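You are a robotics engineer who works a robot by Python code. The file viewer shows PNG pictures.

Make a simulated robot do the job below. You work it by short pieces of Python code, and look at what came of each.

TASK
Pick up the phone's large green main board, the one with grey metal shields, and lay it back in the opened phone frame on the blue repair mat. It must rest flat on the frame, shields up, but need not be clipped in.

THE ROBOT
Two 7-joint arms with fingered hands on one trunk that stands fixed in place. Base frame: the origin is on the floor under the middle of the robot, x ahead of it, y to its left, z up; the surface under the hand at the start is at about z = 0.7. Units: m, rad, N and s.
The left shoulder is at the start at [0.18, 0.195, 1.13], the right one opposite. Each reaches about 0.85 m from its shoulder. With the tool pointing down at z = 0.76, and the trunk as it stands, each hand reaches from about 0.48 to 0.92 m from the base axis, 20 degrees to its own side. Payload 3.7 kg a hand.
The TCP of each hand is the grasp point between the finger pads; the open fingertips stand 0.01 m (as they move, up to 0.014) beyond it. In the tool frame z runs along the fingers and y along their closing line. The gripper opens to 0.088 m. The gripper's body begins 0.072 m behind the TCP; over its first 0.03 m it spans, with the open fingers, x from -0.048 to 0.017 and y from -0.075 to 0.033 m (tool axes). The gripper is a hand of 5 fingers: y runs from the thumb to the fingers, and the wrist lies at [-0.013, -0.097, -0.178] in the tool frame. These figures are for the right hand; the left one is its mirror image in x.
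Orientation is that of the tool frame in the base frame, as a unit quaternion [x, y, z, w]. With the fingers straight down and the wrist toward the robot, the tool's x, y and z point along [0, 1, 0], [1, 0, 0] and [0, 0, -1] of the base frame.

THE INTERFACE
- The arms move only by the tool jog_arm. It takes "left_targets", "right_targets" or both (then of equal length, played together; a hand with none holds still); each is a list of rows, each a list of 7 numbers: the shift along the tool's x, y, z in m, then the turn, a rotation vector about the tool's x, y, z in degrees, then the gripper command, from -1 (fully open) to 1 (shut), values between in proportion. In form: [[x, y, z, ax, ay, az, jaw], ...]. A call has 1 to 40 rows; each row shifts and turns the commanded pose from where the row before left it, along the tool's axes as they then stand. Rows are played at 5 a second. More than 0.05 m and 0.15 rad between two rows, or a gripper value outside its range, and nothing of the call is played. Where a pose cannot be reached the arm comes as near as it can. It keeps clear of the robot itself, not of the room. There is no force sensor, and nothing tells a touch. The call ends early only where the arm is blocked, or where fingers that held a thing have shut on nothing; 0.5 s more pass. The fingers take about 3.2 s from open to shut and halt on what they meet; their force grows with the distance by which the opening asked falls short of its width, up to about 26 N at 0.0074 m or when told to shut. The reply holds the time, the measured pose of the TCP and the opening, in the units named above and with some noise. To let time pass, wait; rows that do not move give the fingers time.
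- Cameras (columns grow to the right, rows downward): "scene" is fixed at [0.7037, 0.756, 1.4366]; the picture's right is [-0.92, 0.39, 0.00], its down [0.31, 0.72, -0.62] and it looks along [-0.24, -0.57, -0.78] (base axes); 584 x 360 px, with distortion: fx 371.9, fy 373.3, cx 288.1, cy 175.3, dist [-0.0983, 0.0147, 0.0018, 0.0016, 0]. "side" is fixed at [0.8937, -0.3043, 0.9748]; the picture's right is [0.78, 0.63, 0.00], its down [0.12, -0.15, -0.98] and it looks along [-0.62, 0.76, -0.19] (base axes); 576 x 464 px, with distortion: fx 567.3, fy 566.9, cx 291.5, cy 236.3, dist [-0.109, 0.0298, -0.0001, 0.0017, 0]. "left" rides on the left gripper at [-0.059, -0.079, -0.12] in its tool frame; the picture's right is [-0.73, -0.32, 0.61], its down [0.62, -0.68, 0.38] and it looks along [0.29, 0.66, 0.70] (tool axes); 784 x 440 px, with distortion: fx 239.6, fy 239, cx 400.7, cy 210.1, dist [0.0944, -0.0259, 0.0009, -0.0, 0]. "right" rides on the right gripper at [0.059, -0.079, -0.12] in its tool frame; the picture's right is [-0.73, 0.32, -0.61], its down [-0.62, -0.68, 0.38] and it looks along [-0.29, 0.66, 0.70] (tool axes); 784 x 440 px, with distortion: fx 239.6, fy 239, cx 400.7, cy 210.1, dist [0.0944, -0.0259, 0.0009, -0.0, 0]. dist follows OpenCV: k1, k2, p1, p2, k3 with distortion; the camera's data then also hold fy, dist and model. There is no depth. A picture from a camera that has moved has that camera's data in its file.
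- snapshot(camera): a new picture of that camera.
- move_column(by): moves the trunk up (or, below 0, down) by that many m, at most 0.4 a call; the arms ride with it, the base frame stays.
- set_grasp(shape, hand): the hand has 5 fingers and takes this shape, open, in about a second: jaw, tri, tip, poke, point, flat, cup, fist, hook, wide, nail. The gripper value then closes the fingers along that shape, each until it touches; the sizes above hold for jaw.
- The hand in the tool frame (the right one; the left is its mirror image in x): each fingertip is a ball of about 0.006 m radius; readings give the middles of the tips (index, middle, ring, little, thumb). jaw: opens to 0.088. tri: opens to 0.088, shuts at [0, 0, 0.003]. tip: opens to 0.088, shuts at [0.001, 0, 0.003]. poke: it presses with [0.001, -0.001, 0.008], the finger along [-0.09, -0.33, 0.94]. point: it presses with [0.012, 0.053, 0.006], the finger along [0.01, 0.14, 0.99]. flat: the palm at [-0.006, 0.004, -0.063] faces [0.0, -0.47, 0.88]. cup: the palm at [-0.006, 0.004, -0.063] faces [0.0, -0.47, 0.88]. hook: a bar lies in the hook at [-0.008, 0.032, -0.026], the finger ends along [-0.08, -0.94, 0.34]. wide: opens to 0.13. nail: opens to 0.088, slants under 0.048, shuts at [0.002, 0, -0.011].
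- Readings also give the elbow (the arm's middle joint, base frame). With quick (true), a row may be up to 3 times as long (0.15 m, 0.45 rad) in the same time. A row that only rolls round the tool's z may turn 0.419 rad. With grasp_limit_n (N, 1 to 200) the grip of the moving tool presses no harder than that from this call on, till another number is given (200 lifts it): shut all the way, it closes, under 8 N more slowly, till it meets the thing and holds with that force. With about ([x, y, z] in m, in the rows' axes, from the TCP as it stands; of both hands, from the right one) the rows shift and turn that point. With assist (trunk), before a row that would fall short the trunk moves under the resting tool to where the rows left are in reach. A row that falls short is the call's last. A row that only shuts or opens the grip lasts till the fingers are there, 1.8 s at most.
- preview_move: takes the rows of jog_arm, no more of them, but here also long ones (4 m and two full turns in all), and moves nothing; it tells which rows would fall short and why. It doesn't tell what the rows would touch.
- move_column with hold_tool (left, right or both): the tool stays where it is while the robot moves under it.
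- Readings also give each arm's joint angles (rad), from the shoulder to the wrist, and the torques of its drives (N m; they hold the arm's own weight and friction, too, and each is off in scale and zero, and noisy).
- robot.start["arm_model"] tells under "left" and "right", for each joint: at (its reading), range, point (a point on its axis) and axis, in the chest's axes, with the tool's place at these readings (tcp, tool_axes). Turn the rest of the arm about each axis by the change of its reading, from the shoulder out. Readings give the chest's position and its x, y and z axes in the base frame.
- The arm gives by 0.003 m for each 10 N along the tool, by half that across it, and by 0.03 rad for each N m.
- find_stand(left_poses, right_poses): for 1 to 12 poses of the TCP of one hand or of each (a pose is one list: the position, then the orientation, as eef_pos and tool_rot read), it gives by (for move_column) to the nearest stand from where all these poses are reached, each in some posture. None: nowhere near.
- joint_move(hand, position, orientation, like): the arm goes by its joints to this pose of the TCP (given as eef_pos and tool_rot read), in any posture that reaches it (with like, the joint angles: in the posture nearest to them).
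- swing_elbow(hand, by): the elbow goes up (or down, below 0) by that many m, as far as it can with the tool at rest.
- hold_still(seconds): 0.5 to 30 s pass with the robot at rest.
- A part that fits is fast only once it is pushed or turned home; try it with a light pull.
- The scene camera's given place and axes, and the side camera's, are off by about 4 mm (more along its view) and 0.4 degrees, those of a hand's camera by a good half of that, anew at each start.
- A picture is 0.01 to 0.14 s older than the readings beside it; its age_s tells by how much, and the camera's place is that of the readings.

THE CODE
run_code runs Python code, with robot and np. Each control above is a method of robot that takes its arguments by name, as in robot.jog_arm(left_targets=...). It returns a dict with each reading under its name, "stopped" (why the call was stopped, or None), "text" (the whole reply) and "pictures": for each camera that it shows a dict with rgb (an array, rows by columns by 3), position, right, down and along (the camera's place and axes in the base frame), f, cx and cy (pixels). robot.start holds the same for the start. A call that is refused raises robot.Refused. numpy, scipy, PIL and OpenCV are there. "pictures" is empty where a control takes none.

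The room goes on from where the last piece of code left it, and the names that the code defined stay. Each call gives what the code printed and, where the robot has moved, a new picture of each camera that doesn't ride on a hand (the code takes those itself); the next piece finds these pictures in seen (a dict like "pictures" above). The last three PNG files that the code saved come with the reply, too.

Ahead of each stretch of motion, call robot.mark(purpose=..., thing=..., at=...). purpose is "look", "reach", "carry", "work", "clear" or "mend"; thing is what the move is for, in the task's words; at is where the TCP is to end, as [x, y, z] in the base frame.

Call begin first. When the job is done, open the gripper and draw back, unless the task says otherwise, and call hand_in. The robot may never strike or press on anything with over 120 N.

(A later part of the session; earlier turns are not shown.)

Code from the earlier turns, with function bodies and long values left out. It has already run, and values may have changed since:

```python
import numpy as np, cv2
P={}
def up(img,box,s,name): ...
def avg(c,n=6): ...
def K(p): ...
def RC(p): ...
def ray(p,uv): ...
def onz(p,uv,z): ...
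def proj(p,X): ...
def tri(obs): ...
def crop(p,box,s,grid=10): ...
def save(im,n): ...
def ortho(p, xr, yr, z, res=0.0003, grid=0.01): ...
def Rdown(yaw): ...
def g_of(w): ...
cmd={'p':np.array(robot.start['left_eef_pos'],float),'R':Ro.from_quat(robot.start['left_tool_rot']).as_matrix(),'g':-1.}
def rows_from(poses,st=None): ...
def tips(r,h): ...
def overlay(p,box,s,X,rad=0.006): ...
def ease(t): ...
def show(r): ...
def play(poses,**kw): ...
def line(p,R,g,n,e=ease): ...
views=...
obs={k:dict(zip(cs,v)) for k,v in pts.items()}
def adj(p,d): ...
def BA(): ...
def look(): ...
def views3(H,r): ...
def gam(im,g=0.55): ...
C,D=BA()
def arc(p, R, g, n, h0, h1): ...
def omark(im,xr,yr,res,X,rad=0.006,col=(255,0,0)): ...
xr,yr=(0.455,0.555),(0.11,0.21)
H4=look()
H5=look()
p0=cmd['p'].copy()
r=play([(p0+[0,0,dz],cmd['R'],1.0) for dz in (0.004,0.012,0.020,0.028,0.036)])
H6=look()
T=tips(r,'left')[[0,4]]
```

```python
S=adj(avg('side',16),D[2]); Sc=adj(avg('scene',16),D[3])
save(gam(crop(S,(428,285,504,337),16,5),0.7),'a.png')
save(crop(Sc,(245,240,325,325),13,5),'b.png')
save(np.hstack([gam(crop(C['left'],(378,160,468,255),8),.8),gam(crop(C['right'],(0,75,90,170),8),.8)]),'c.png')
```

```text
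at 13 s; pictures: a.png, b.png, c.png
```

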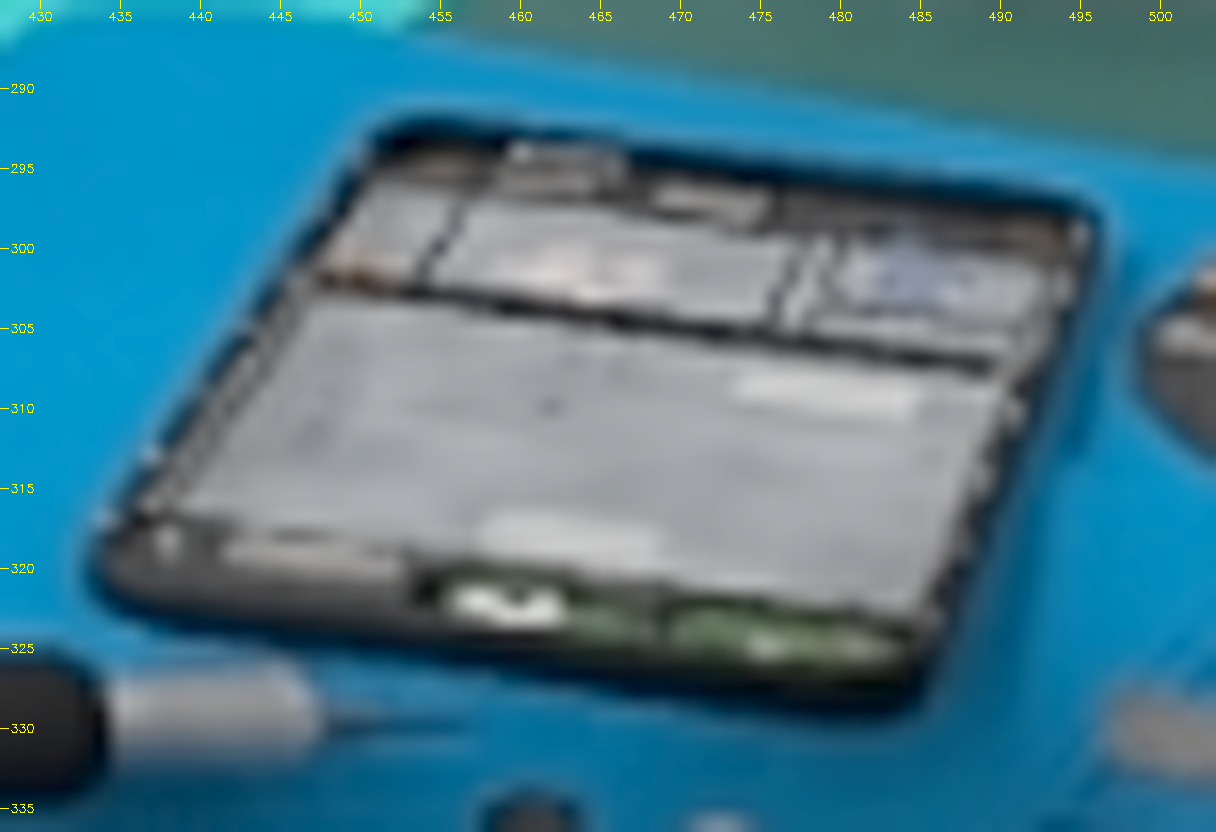

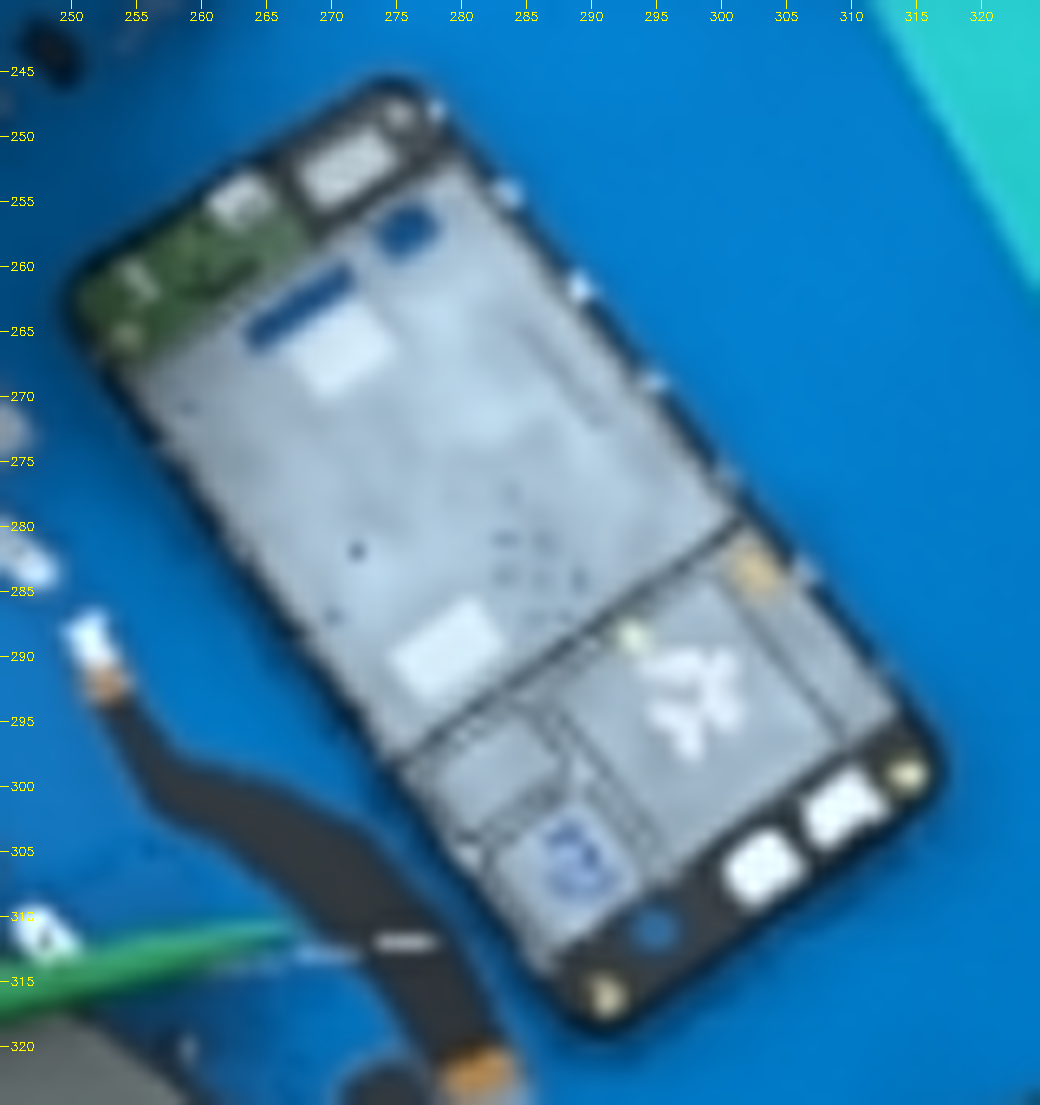

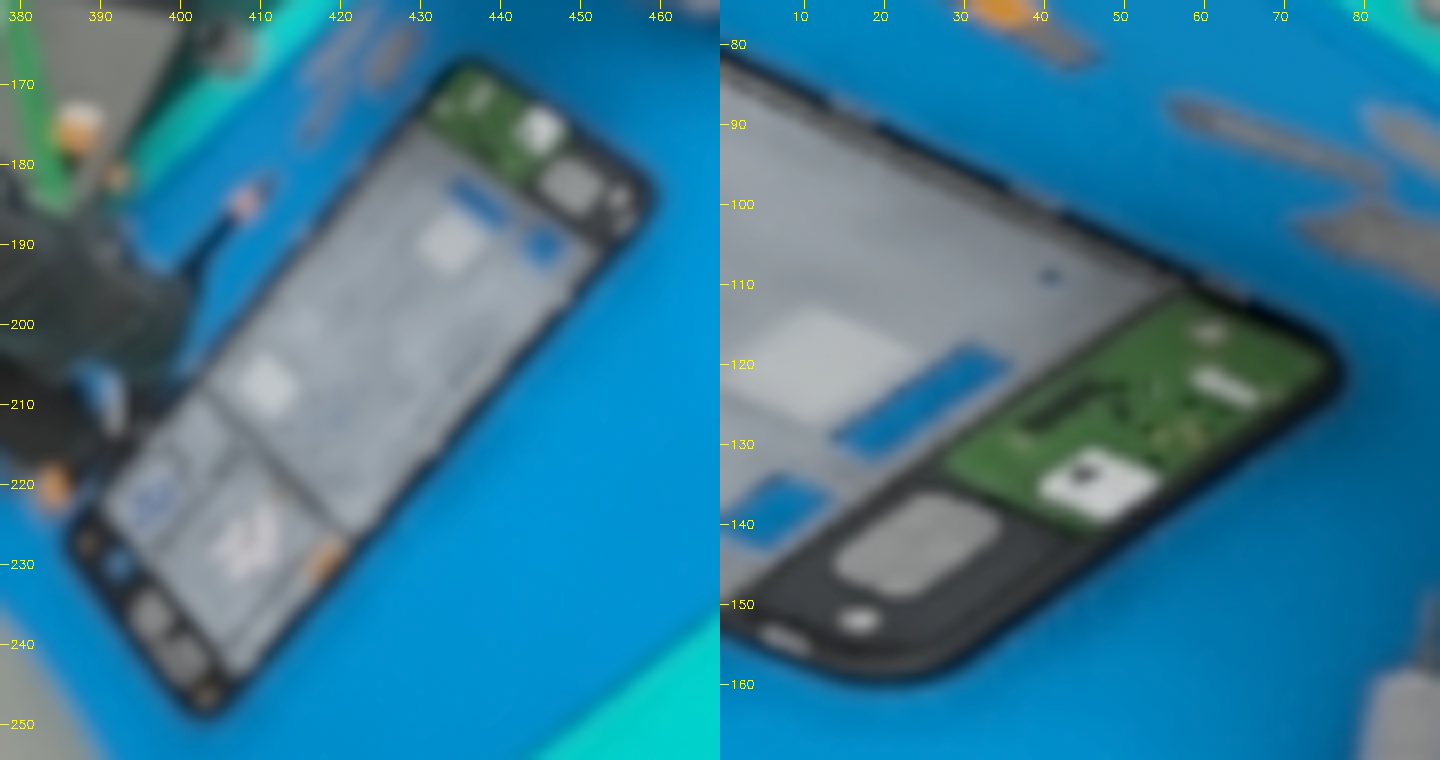

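```python
obs['dot']={'side':(462,309.9),'scene':(272,281.9)}
obs['white1']={'side':(479.4,309.2),'scene':(279,289.6),'left':(410.9,207.8)}
obs['speaker']={'side':(447.2,319.4),'scene':(271.2,252.3),'left':(448.9,182.8),'right':(24.1,142.6)}
obs['screw']={'side':(437.9,318.3),'scene':(275.2,248.3),'left':(455,183.9),'right':(16.9,152.1)}
obs['usb']={'side':(459.3,322.4),'scene':(263,254.9),'left':(445.3,175.6),'right':(47,135.1)}
obs['goldfar']={'side':(492.2,299.4),'scene':(291.1,316.2),'left':(388.5,227.1)}
obs['goldnear']={'side':(453.8,294.8),'scene':(314.3,299),'left':(403.3,246.4)}
obs['cam2']={'side':(472,297),'scene':(303.1,306.3),'left':(396.4,236.3)}
obs['cam1']={'side':(462.8,294.5),'scene':(309.3,301.6),'left':(400.5,241.6)}
obs['bluesq']={'scene':(275.8,257.1),'left':(445.3,190.3),'right':(6,138.6)}
obs['dot2']={'scene':(258.9,270.7),'right':(40.6,109)}
C,D=BA()
fx,fy=(0.53,0.66),(0.38,0.57)
Sc=adj(avg('scene',16),D[3])
save(ortho(Sc,fx,fy,.708,0.00015,0.01),'a.png'); save(ortho(C['left'],fx,fy,.708,0.00015,0.01),'b.png')
```

```text
A [0.4561 0.2062 0.7022] [0.0004 0.0003 0.0007]
B [0.487  0.1726 0.702 ] [0.0005 0.0004 0.0007]
Cgold [0.5307 0.2166 0.7027] [0.0005 0.0004 0.0007]
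D [0.5005 0.2501 0.7019] [0.0005 0.0004 0.0007]
ring [0.4943 0.1887 0.703 ] [0.0005 0.0004 0.0008]
copper [0.5064 0.1997 0.7032] [0.0005 0.0004 0.0007]
shieldA [0.4597 0.2074 0.7037] [0.0004 0.0004 0.0007]
A2 [0.4703 0.1459 0.7015] [0.0005 0.0005 0.0009]
B2 [0.5064 0.1181 0.7021] [0.0006 0.0006 0.0007]
ring2 [0.5107 0.135  0.7022] [0.0006 0.0005 0.0007]
gold2 [0.4956 0.1775 0.7025] [0.0005 0.0004 0.0009]
Cgold2 [0.5425 0.1689 0.7028] [0.0006 0.0006 0.0008]
copper2 [0.5208 0.1481 0.703 ] [0.0006 0.0005 0.0007]
dot [0.5903 0.479  0.7038] [0.003  0.0033 0.0016]
white1 [0.6107 0.4915 0.7062] [0.0008 0.0009 0.0009]
speaker [0.5953 0.4101 0.7096] [0.0007 0.0007 0.0008]
screw [0.5841 0.404  0.7104] [0.0006 0.0006 0.0008]
usb [0.6137 0.4082 0.7094] [0.0007 0.0007 0.0008]
goldfar [0.6094 0.5497 0.7065] [0.0009 0.001  0.001 ]
goldnear [0.5525 0.5361 0.7066] [0.001 0.001 0.001]
cam2 [0.5797 0.5412 0.7069] [0.0008 0.0009 0.001 ]
cam1 [0.5647 0.5379 0.7084] [0.0009 0.001  0.0011]
bluesq [0.5898 0.4227 0.7069] [0.0007 0.0007 0.0011]
dot2 [0.6337 0.4375 0.7064] [0.0008 0.0009 0.0013]
cost 49.18767472070954 248 [[ 0.0028  0.0006 -0.0065  0.001  -0.0003  0.0006]
 [-0.0006 -0.0005 -0.0002  0.0022  0.0008  0.0011]
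 [ 0.0001 -0.0014 -0.0006  0.0036 -0.0025  0.0038]
 [-0.0007 -0.0001  0.0013  0.0056 -0.0014  0.0039]]
at 13 s; pictures: a.png, b.png
```

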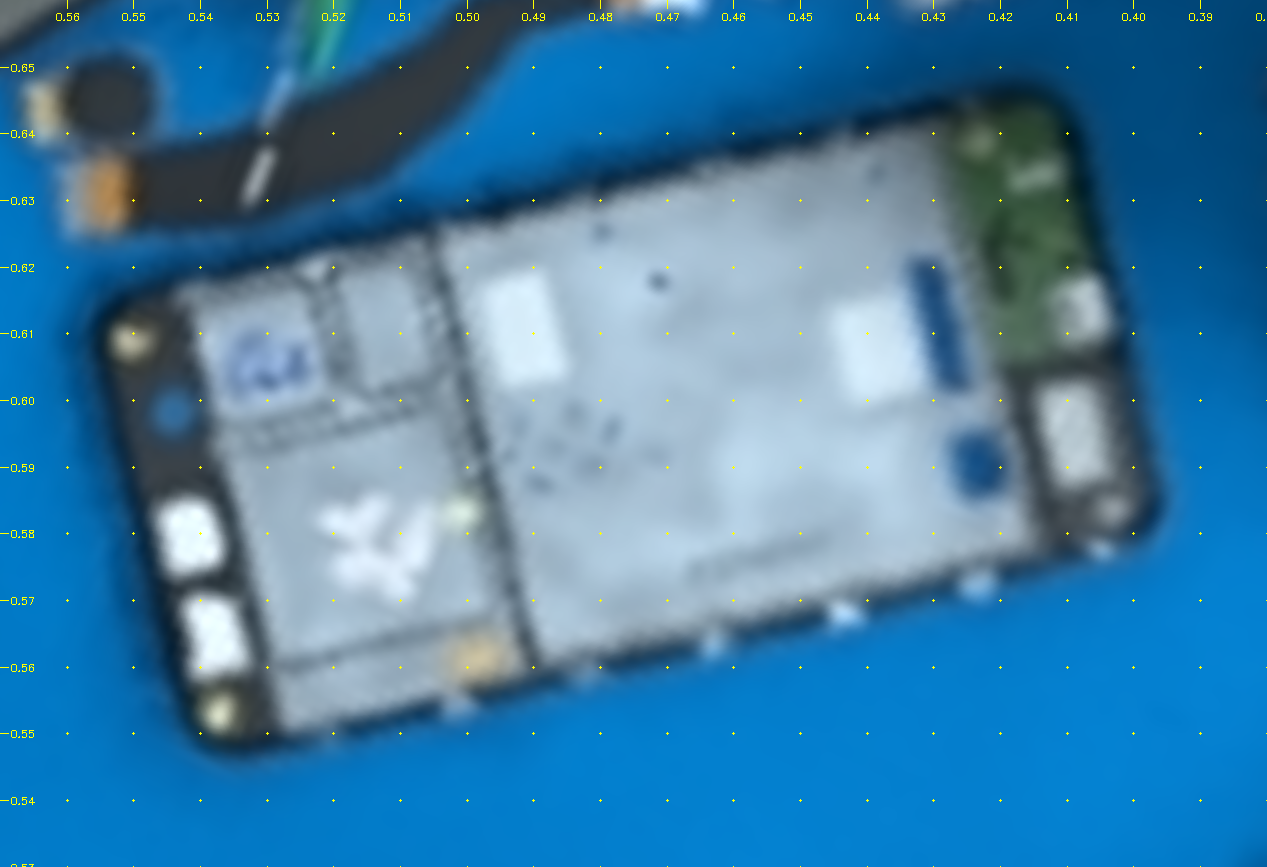

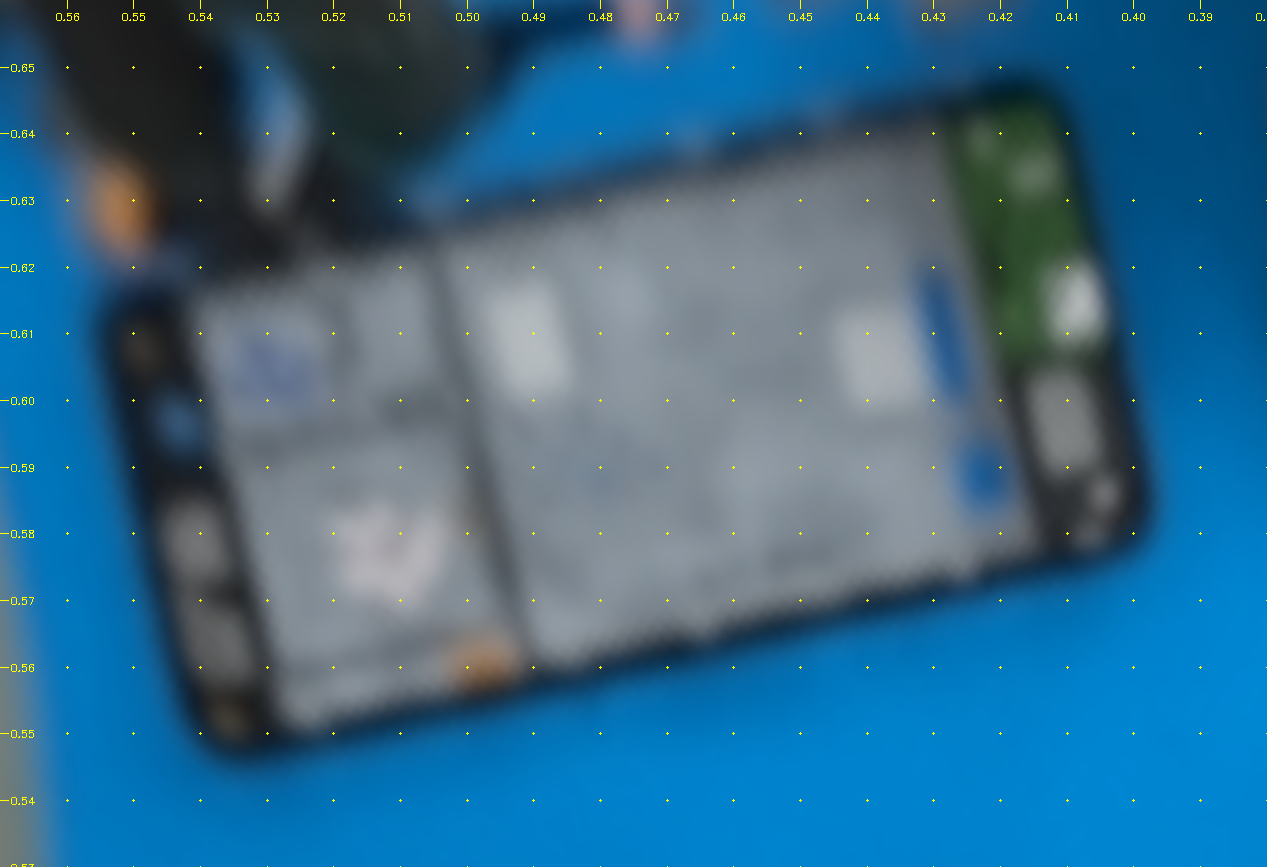

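```python
del obs['dot']
import io,contextlib
with contextlib.redirect_stdout(io.StringIO()): C,D=BA()
p0=cmd['p'].copy(); p1=np.array([0.6012,0.4578,0.722]); n=18; poses=[]
for i in range(1,n+1):
    s=i/n; t=ease(s)
    p=p0+(p1-p0)*t; p[2]+=0.032*np.sin(np.pi*s)
    poses.append((p,Rdown(-36.4+(12.6+36.4)*t),1.0))
robot.mark(purpose='carry',thing="phone's large green main board",at=[0.601,0.458,0.703])
r=play(poses)
H7=look(); r7=r; T=tips(r,'left')[[0,4]]; print(T)
save(gam(crop(H7['left'],(330,150,530,370),5),.7),'a.png')
save(gam(crop(H7['side'],(415,255,515,340),12),.7),'b.png')
save(omark(ortho(H7['left'],fx,fy,.7065,0.00015,0.01),fx,fy,.00015,T),'c.png')
```

```text
stopped None
clock 16.8
left_eef_pos [0.6036, 0.4592, 0.7221]
left_tool_rot [0.626, 0.78, 0.0, 0.001]
left_finger_gap 0.041
left_fingertips [[-0.0012, 0.0266, -0.0108], [0.0071, -0.0037, -0.0485], [0.0217, -0.0048, -0.0545], [0.0306, -0.0045, -0.0575], [-0.0006, -0.0269, -0.0109]]
left_joint angles [0.414, 0.703, 0.161, 1.676, 0.6, -1.079, 0.182]
left_joint torques [7.35, 12.34, 5.15, 5.97, -0.09, 0.32, 0.17]
[[0.62981221 0.46379994 0.73293514]
 [0.57745069 0.45280496 0.73296724]]
at 17 s; pictures: scene, side, a.png, b.png, c.png
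```

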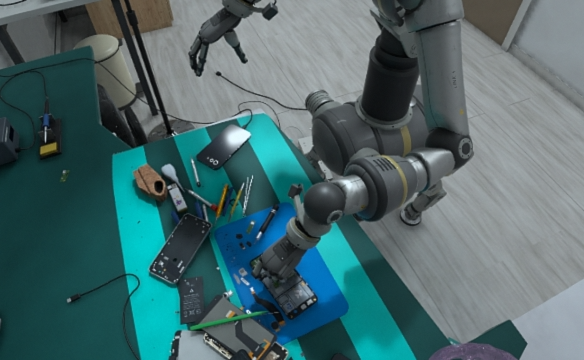

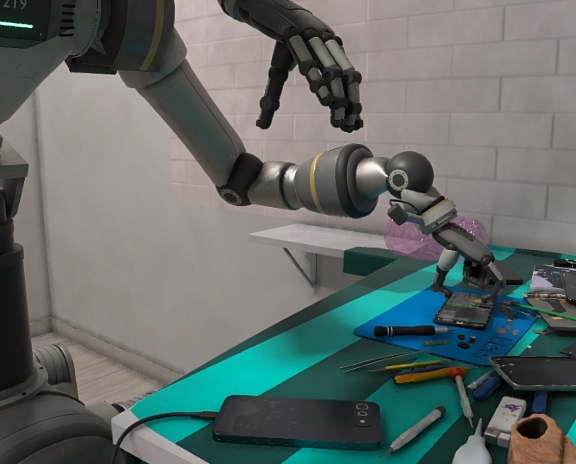

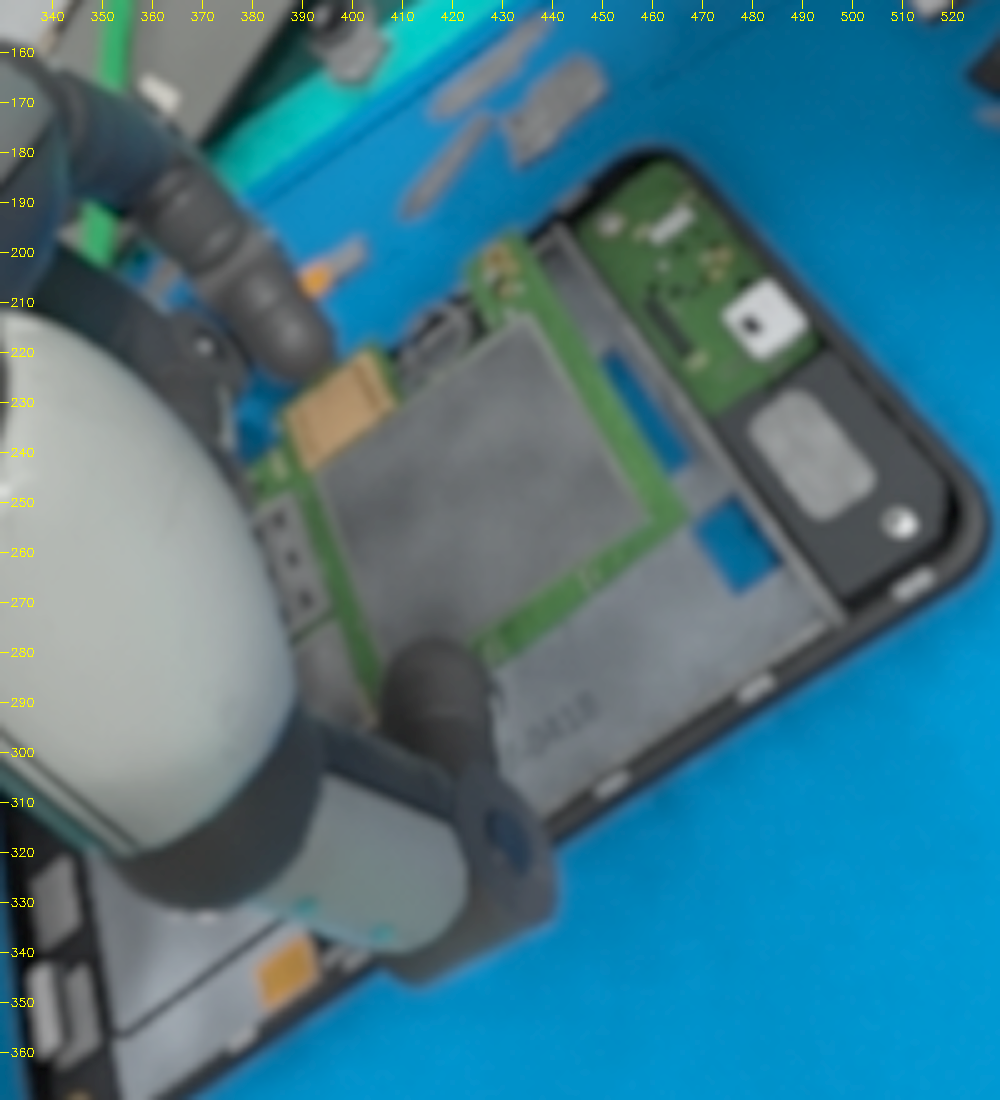

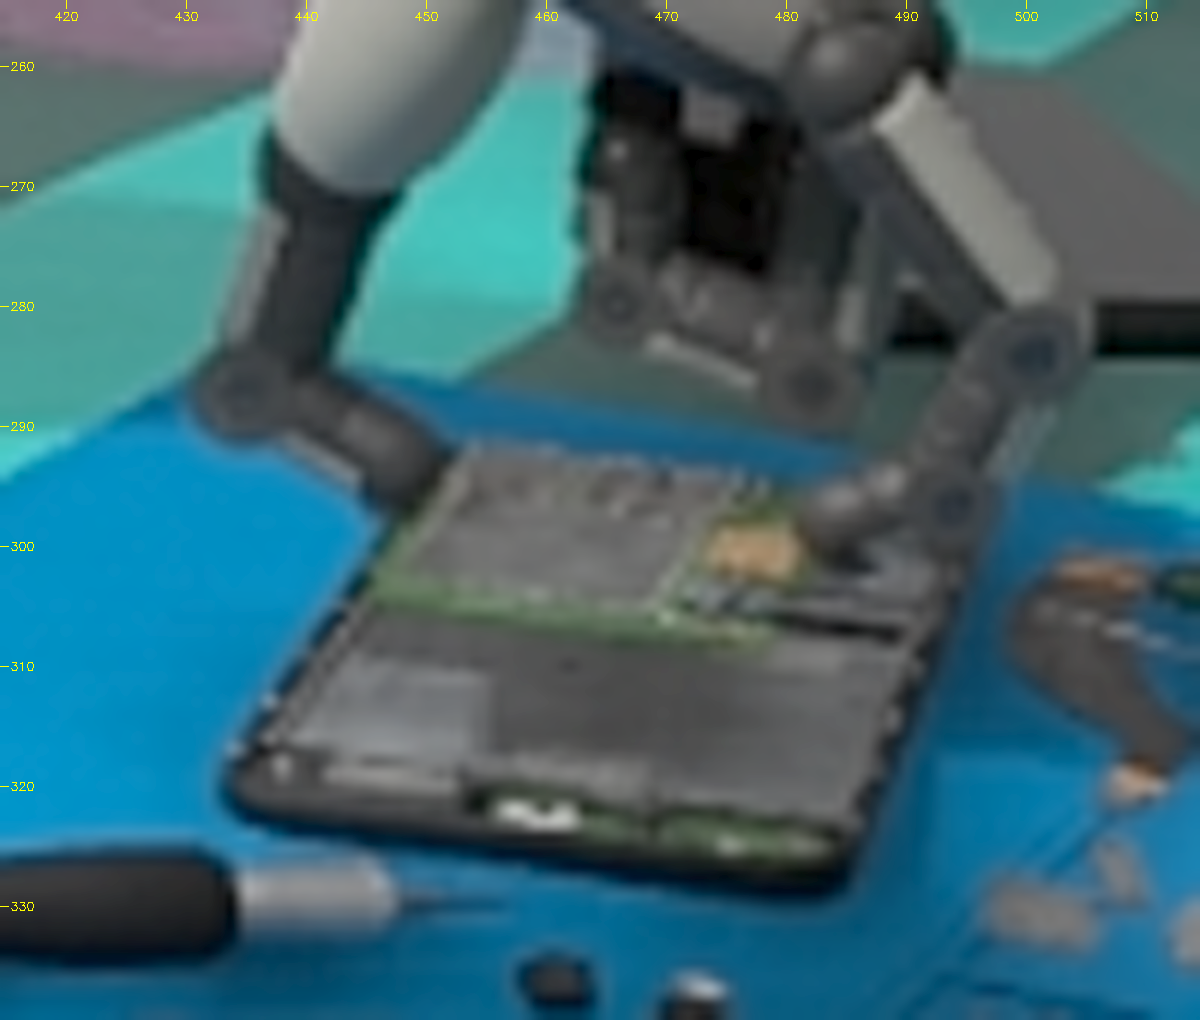

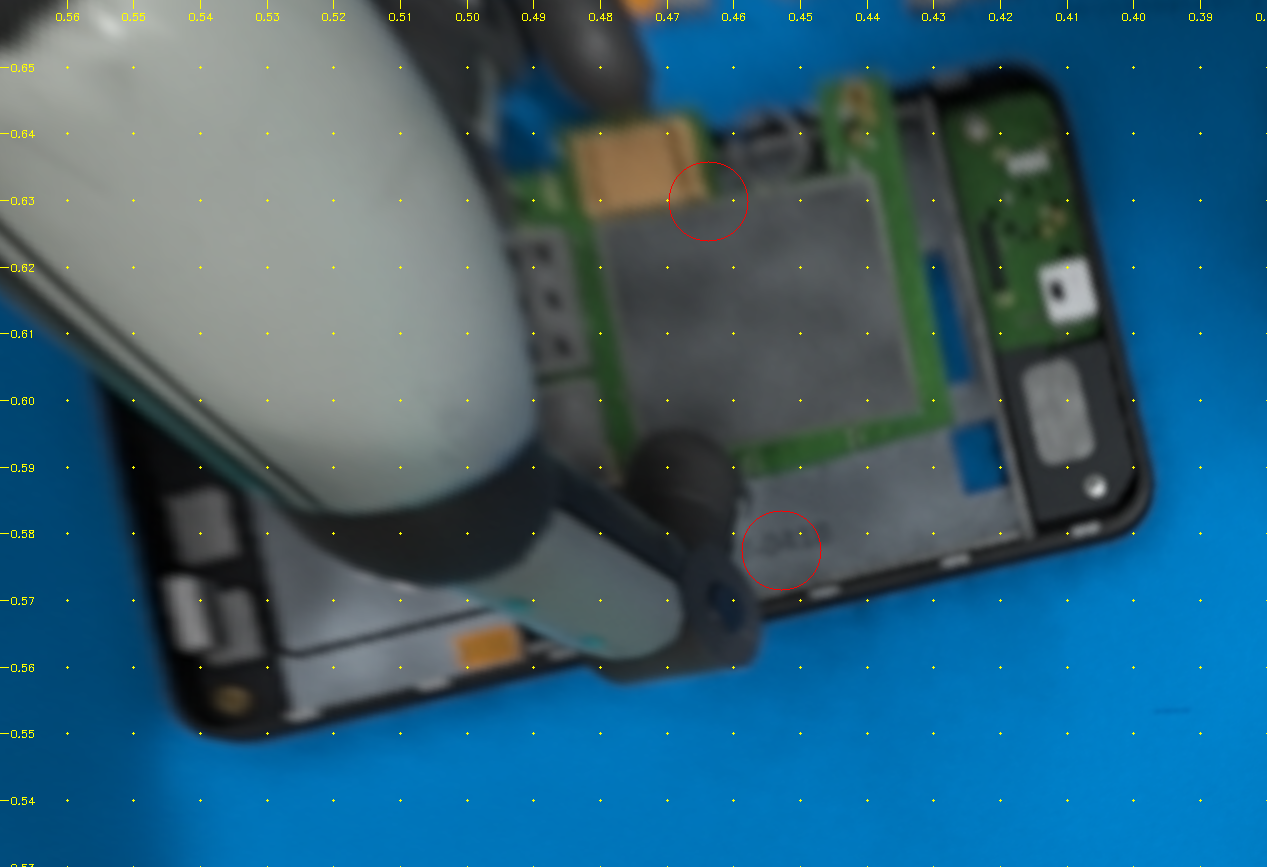

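```python
views['h7']=('left',avg('left'))
obs['usb']['h7']=(482.5,213.5); obs['speaker']['h7']=(491.9,240.5); obs['screw']['h7']=(509.5,254.1); obs['bluesq']['h7']=(477.1,258.1)
obs['goldnear']['h7']=tuple(proj(H7['left'],[0.555,0.5352,.7065])[0])
C,D=BA()
a=np.radians(12.6); ey=np.array([np.cos(a),np.sin(a),0]); ex=np.array([-np.sin(a),np.cos(a),0]); t=np.array(r7['left_eef_pos'])
def loc(X): return np.round([(X-t)@ex*1e3,(X-t)@ey*1e3],1)
for n_,u,z in [('A',(466.9,252.7),.728),('B',(431.5,195.5),.728),('bay near/low',(496.5,273.5),.709),('bay far/low',(439.5,195.5),.709),('rim near mid',(441,314),.7098)]: print(n_,loc(onz(C['h7'],u,z)))
for n_,u in [('rib near',(301.3,279.8)),('rib far',(275.3,298.3)),('low near',(279.3,251.2)),('low far',(254,268.5))]: print(n_,loc(onz(C['scene'],u,.708)))
A0=np.array([0.4561,0.2062,0]); e=np.array([.5005,.2501,0])-A0; print(np.linalg.norm(e)); e/=np.linalg.norm(e); print('tab',(np.array([.5307,.2166,0])-A0)@e+0.003)
```

```text
A [0.4562 0.2062 0.7017] [0.0004 0.0004 0.0008]
B [0.4872 0.1725 0.7016] [0.0004 0.0004 0.0007]
Cgold [0.5311 0.2166 0.7023] [0.0005 0.0004 0.0007]
D [0.5009 0.2502 0.7014] [0.0005 0.0004 0.0008]
ring [0.4946 0.1886 0.7026] [0.0005 0.0004 0.0008]
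copper [0.5067 0.1997 0.7028] [0.0005 0.0004 0.0007]
shieldA [0.4599 0.2073 0.7033] [0.0004 0.0004 0.0008]
A2 [0.4704 0.1457 0.701 ] [0.0005 0.0006 0.001 ]
B2 [0.5067 0.1178 0.7018] [0.0006 0.0006 0.0007]
ring2 [0.511  0.1348 0.7019] [0.0006 0.0005 0.0007]
gold2 [0.4959 0.1775 0.702 ] [0.0005 0.0005 0.001 ]
Cgold2 [0.5429 0.1688 0.7025] [0.0006 0.0006 0.0008]
copper2 [0.5211 0.1479 0.7026] [0.0006 0.0005 0.0007]
white1 [0.6114 0.4921 0.7059] [0.0008 0.0009 0.0009]
speaker [0.5959 0.4105 0.7093] [0.0005 0.0005 0.0008]
screw [0.585  0.4048 0.71  ] [0.0005 0.0005 0.0008]
usb [0.6144 0.4089 0.7089] [0.0006 0.0005 0.0008]
goldfar [0.6102 0.5504 0.7063] [0.0008 0.0009 0.001 ]
goldnear [0.5541 0.5366 0.7058] [0.0007 0.0009 0.0009]
cam2 [0.5804 0.5419 0.7066] [0.0008 0.0009 0.001 ]
cam1 [0.5654 0.5386 0.7081] [0.0008 0.0009 0.0011]
bluesq [0.5905 0.4227 0.7071] [0.0006 0.0006 0.0012]
dot2 [0.6345 0.438  0.7063] [0.0008 0.0008 0.0013]
cost 26.733890239909474 260 [[ 0.0035  0.0003 -0.0069  0.001  -0.0006  0.0001]
 [-0.0003 -0.0004 -0.0009  0.0023  0.0028  0.0005]
 [-0.0002 -0.0015 -0.002   0.0041 -0.003   0.0043]
 [-0.0012 -0.0003 -0.0003  0.0063 -0.0017  0.0027]]
A [-34.2 -24.5]
B [-34.9  20.4]
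bay near/low [-37.4 -34.2]
bay far/low [-35.8  32.1]
rim near mid [  1.4 -36.5]
rib near [ 40.2 -34.2]
rib far [41.4 31.3]
low near [-39.  -34.1]
low far [-36.9  31.9]
0.06243852977128781
tab 0.06336016565100265
at 17 s; pictures: none, as the robot has not moved
```

```python
p0=cmd['p'].copy(); p1=np.array([0.6002,0.4612,0.7035]); n=6; poses=[]
for i in range(1,n+1):
    p=p0+(p1-p0)*ease(min(1,i/4)); p[2]=p0[2]+(p1[2]-p0[2])*ease(i/n); poses.append((p,cmd['R'],1.0))
r=play(poses)
H8=look(); r8=r; T=tips(r,'left')[[0,4]]; print(T)
save(gam(crop(H8['left'],(330,150,530,370),5),.7),'a.png')
save(gam(crop(H8['side'],(415,255,515,340),12),.7),'b.png')
save(ortho(H8['left'],fx,fy,.708,0.00015,0.01),'c.png')
```

```text
stopped None
clock 18.2
left_eef_pos [0.6002, 0.4611, 0.7026]
left_tool_rot [0.627, 0.779, 0.0, 0.001]
left_finger_gap 0.041
left_fingertips [[-0.0012, 0.0266, -0.0108], [0.0071, -0.0037, -0.0485], [0.0217, -0.0048, -0.0545], [0.0306, -0.0045, -0.0575], [-0.0006, -0.0269, -0.0109]]
left_joint angles [0.412, 0.689, 0.148, 1.625, 0.599, -1.026, 0.157]
left_joint torques [7.0, 12.34, 4.97, 5.8, 0.04, 0.44, 0.13]
[[0.62642502 0.4656262  0.71343521]
 [0.57403279 0.45477849 0.71346718]]
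at 18 s; pictures: scene, side, a.png, b.png, c.png
```

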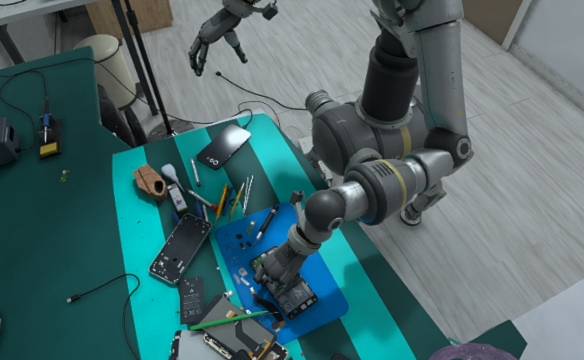

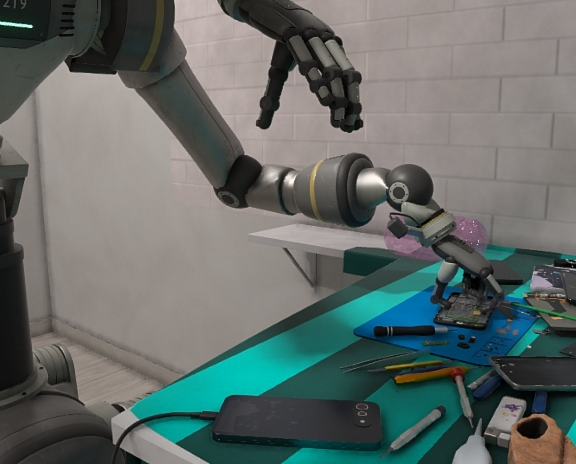

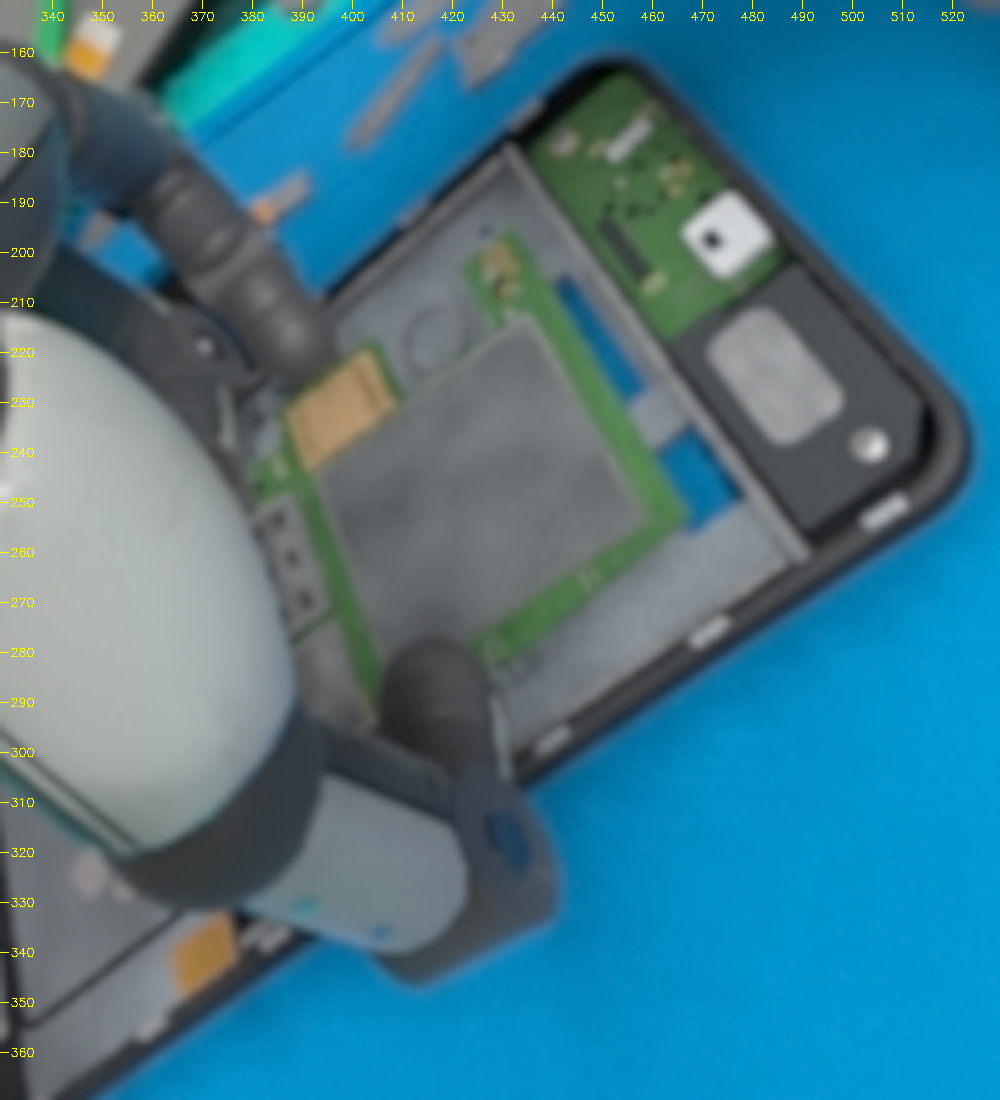

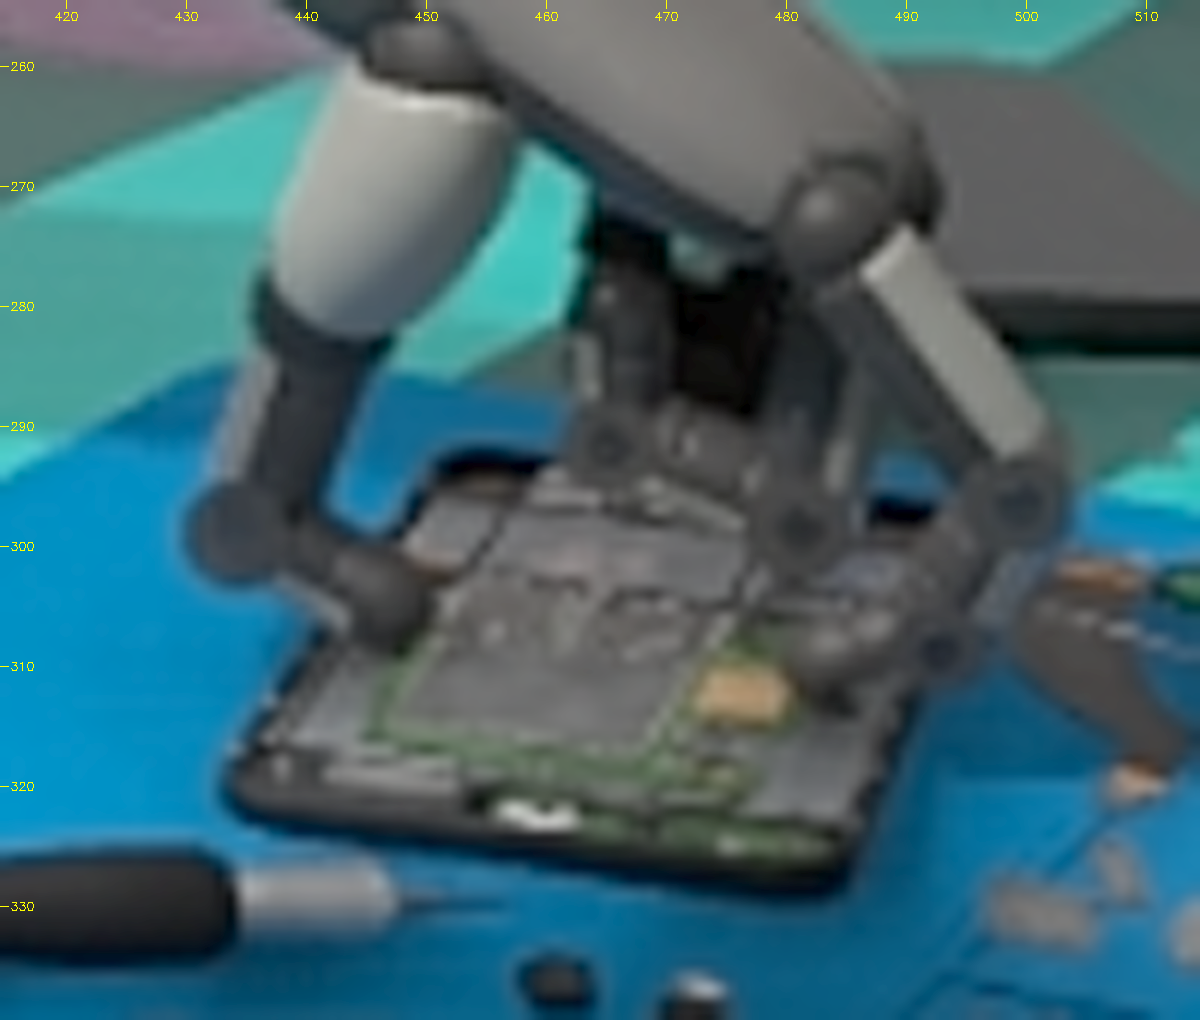

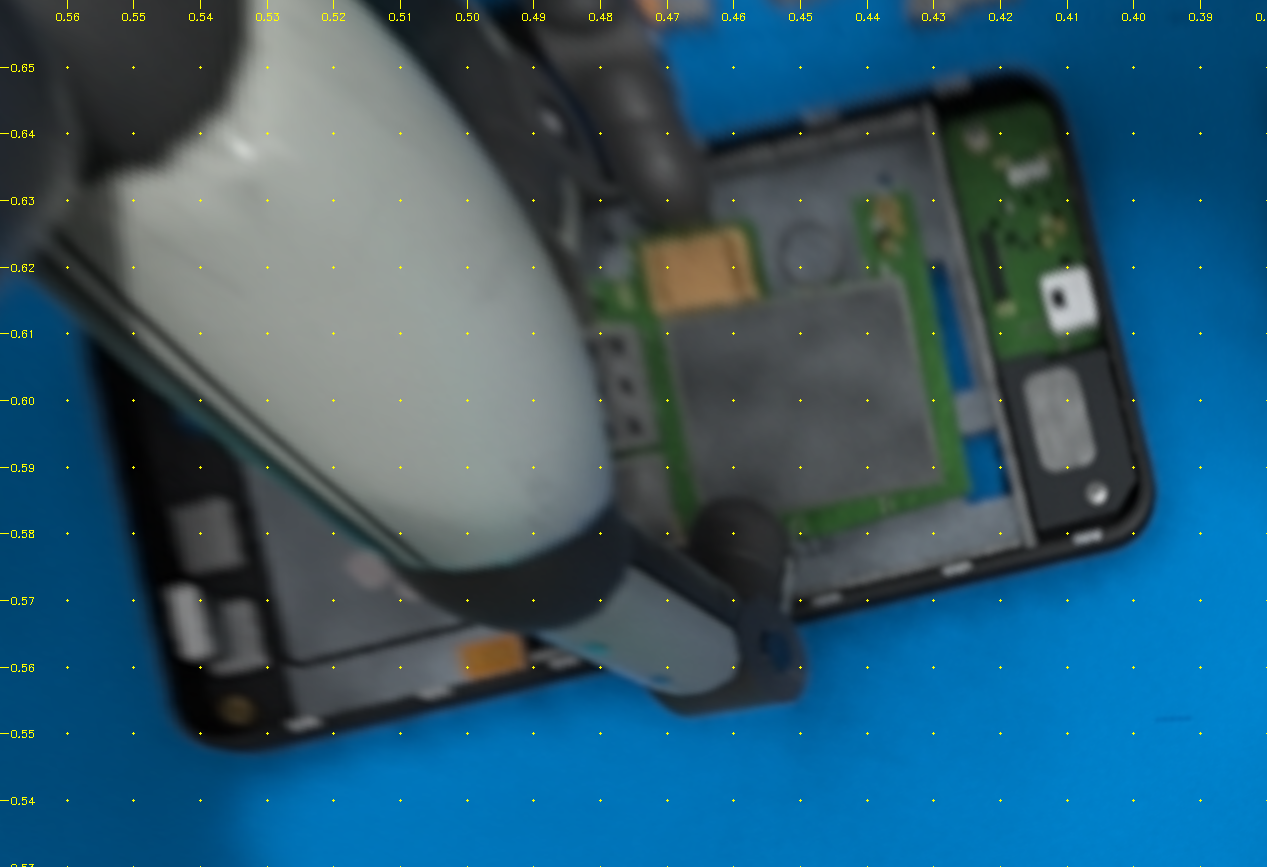

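```python
robot.mark(purpose='clear',thing="phone's large green main board",at=[0.55,0.45,0.83])
p0=cmd['p'].copy(); g=g_of(0.048)
r=play([(p0+[0,0,0.0006],cmd['R'],g),(p0+[0,0,0.0013],cmd['R'],g),(p0+[0,0,0.002],cmd['R'],g)])
H9=look(); r9=r
save(gam(crop(H9['left'],(330,150,530,370),5),.7),'a.png')
save(gam(crop(H9['side'],(415,255,515,340),12),.7),'b.png')
```

```text
stopped None
clock 20.1
left_eef_pos [0.6011, 0.4619, 0.7045]
left_tool_rot [0.626, 0.78, 0.0, 0.001]
left_finger_gap 0.0483
left_fingertips [[-0.0005, 0.0294, -0.0113], [0.0062, -0.0032, -0.0403], [0.0216, -0.0054, -0.0467], [0.0299, -0.0071, -0.0534], [-0.0002, -0.031, -0.0108]]
left_joint angles [0.41, 0.691, 0.152, 1.63, 0.599, -1.033, 0.161]
left_joint torques [7.07, 12.33, 4.66, 5.8, -0.04, 0.41, 0.14]
at 20 s; pictures: scene, side, a.png, b.png
```

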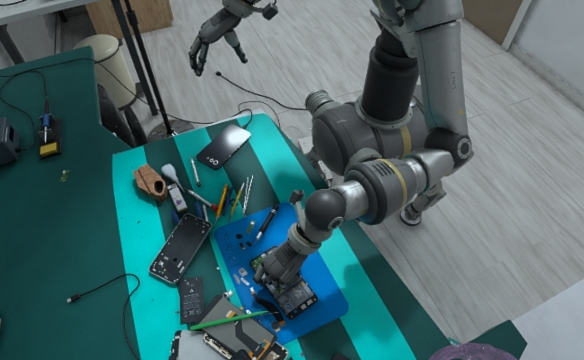

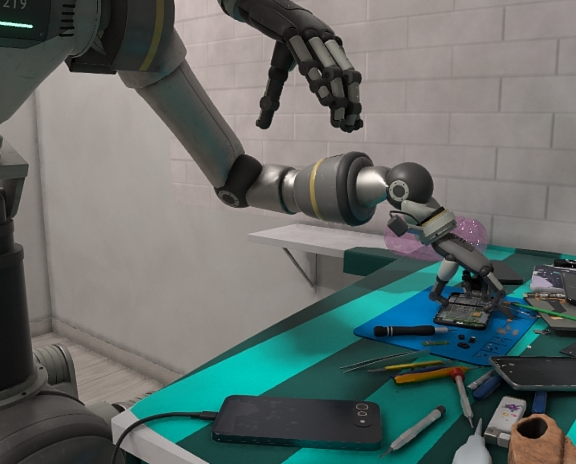

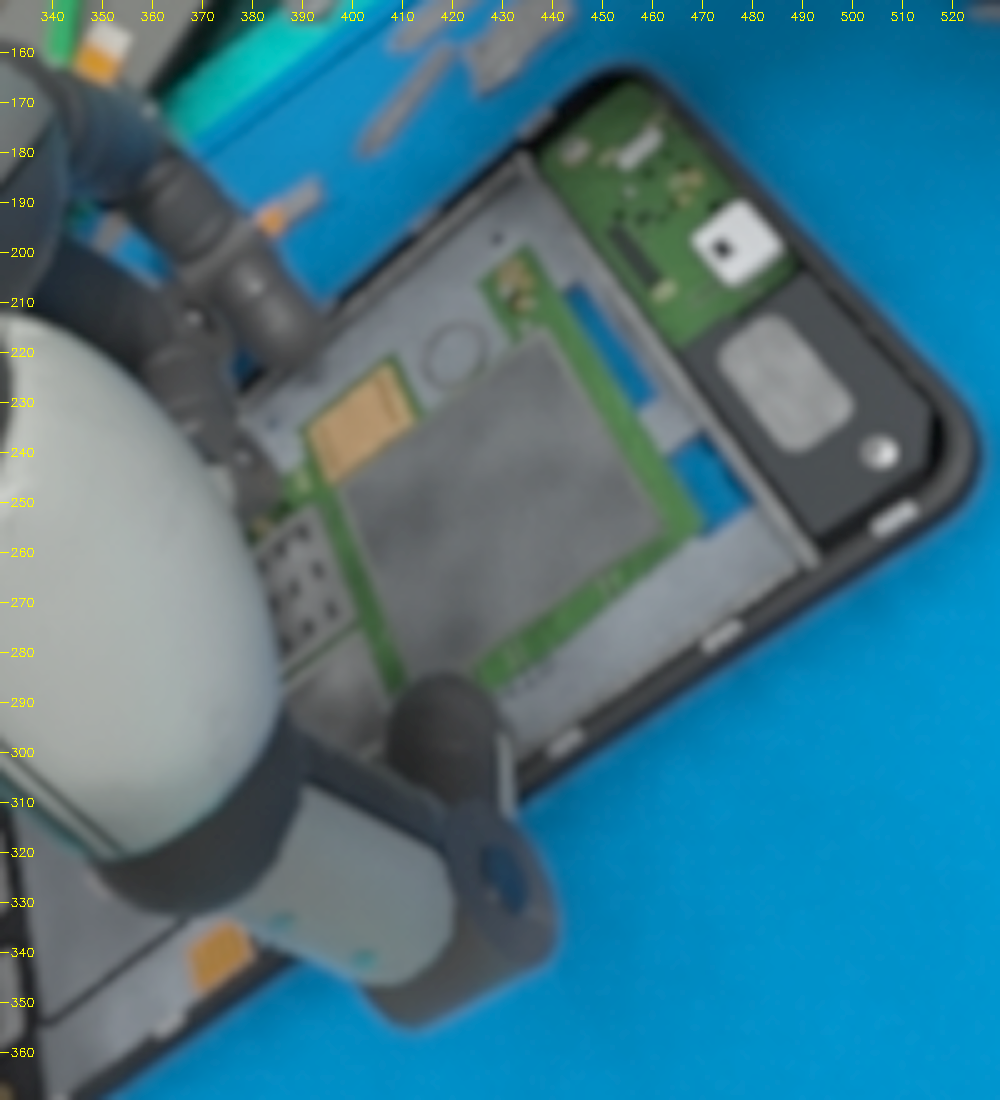

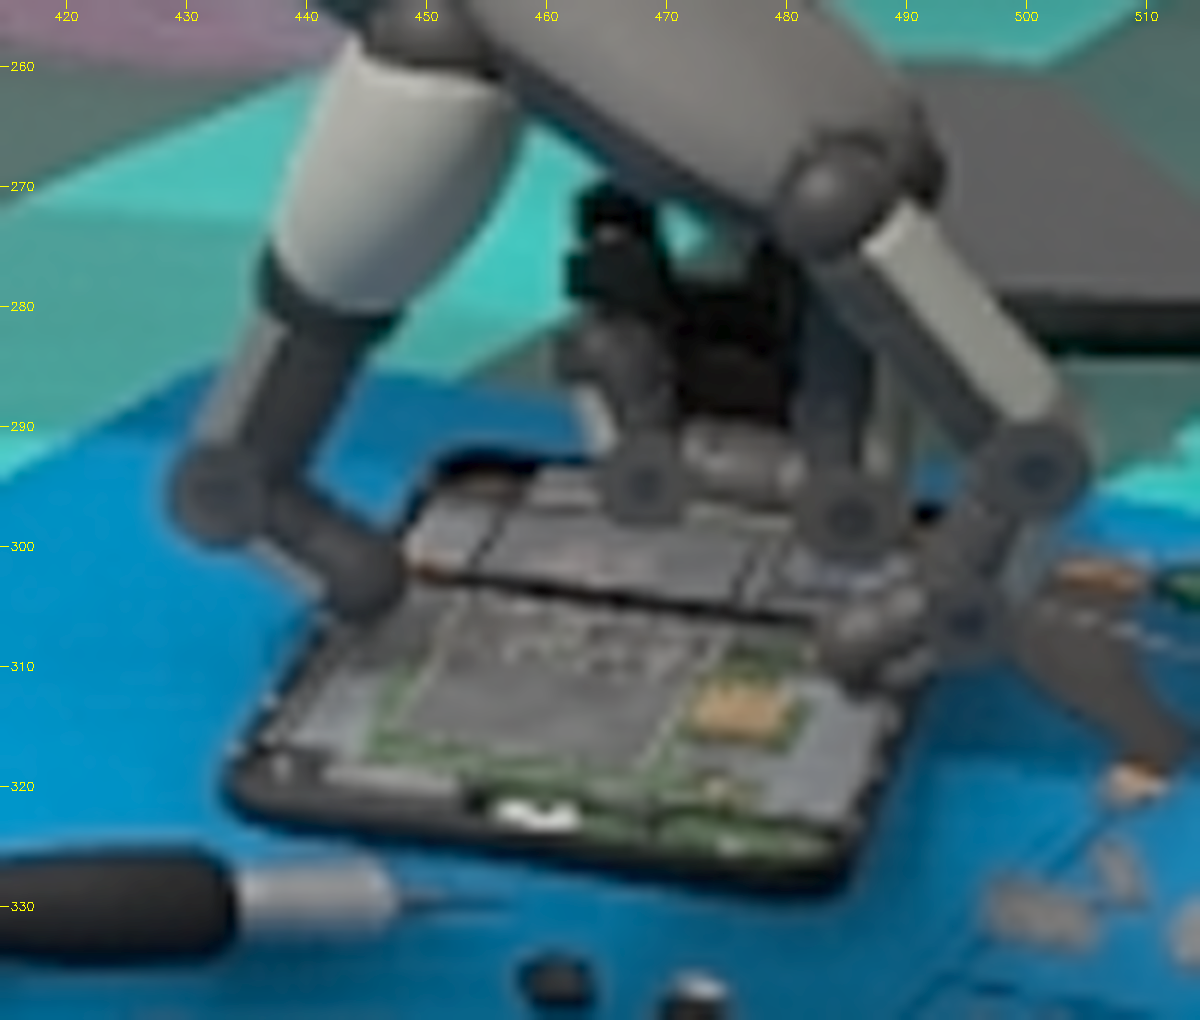

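```python
p0=cmd['p'].copy(); p1=np.array([0.52,0.445,0.84]); pc=p0+[0,0,0.09]; g0=cmd['g']; n=10; poses=[]
robot.mark(purpose='clear',thing="phone's large green main board",at=[0.52,0.445,0.84])
for i in range(1,n+1):
    t=ease(i/n); poses.append(((1-t)**2*p0+2*t*(1-t)*pc+t*t*p1,cmd['R'],g0+(-1-g0)*max(0,(i-2)/(n-2))))
r=play(poses)
HF=look()
save(np.vstack([ortho(HF['left'],fx,fy,.708,0.0002,0.01),ortho(HF['scene'],fx,fy,.708,0.0002,0.01)]),'a.png')
save(gam(crop(HF['side'],(428,285,504,337),16,5),0.7),'b.png')
save(np.hstack([crop(P['scene'],(110,110,370,360),3,50),crop(HF['scene'],(110,110,370,360),3,50)]),'c.png')
```

```text
stopped None
clock 22.6
left_eef_pos [0.5198, 0.4462, 0.8407]
left_tool_rot [0.626, 0.78, 0.0, 0.001]
left_finger_gap 0.0825
left_fingertips [[0.0002, 0.0492, 0.0015], [0.0062, -0.0032, -0.0403], [0.0216, -0.0054, -0.0467], [0.0309, -0.0066, -0.0526], [0.0, -0.0501, 0.0008]]
left_joint angles [0.145, 0.778, 0.517, 2.138, 0.756, -1.382, 0.283]
left_joint torques [4.46, 12.27, 4.86, 4.79, 0.0, 0.34, 0.18]
at 23 s; pictures: scene, side, a.png, b.png, c.png
```

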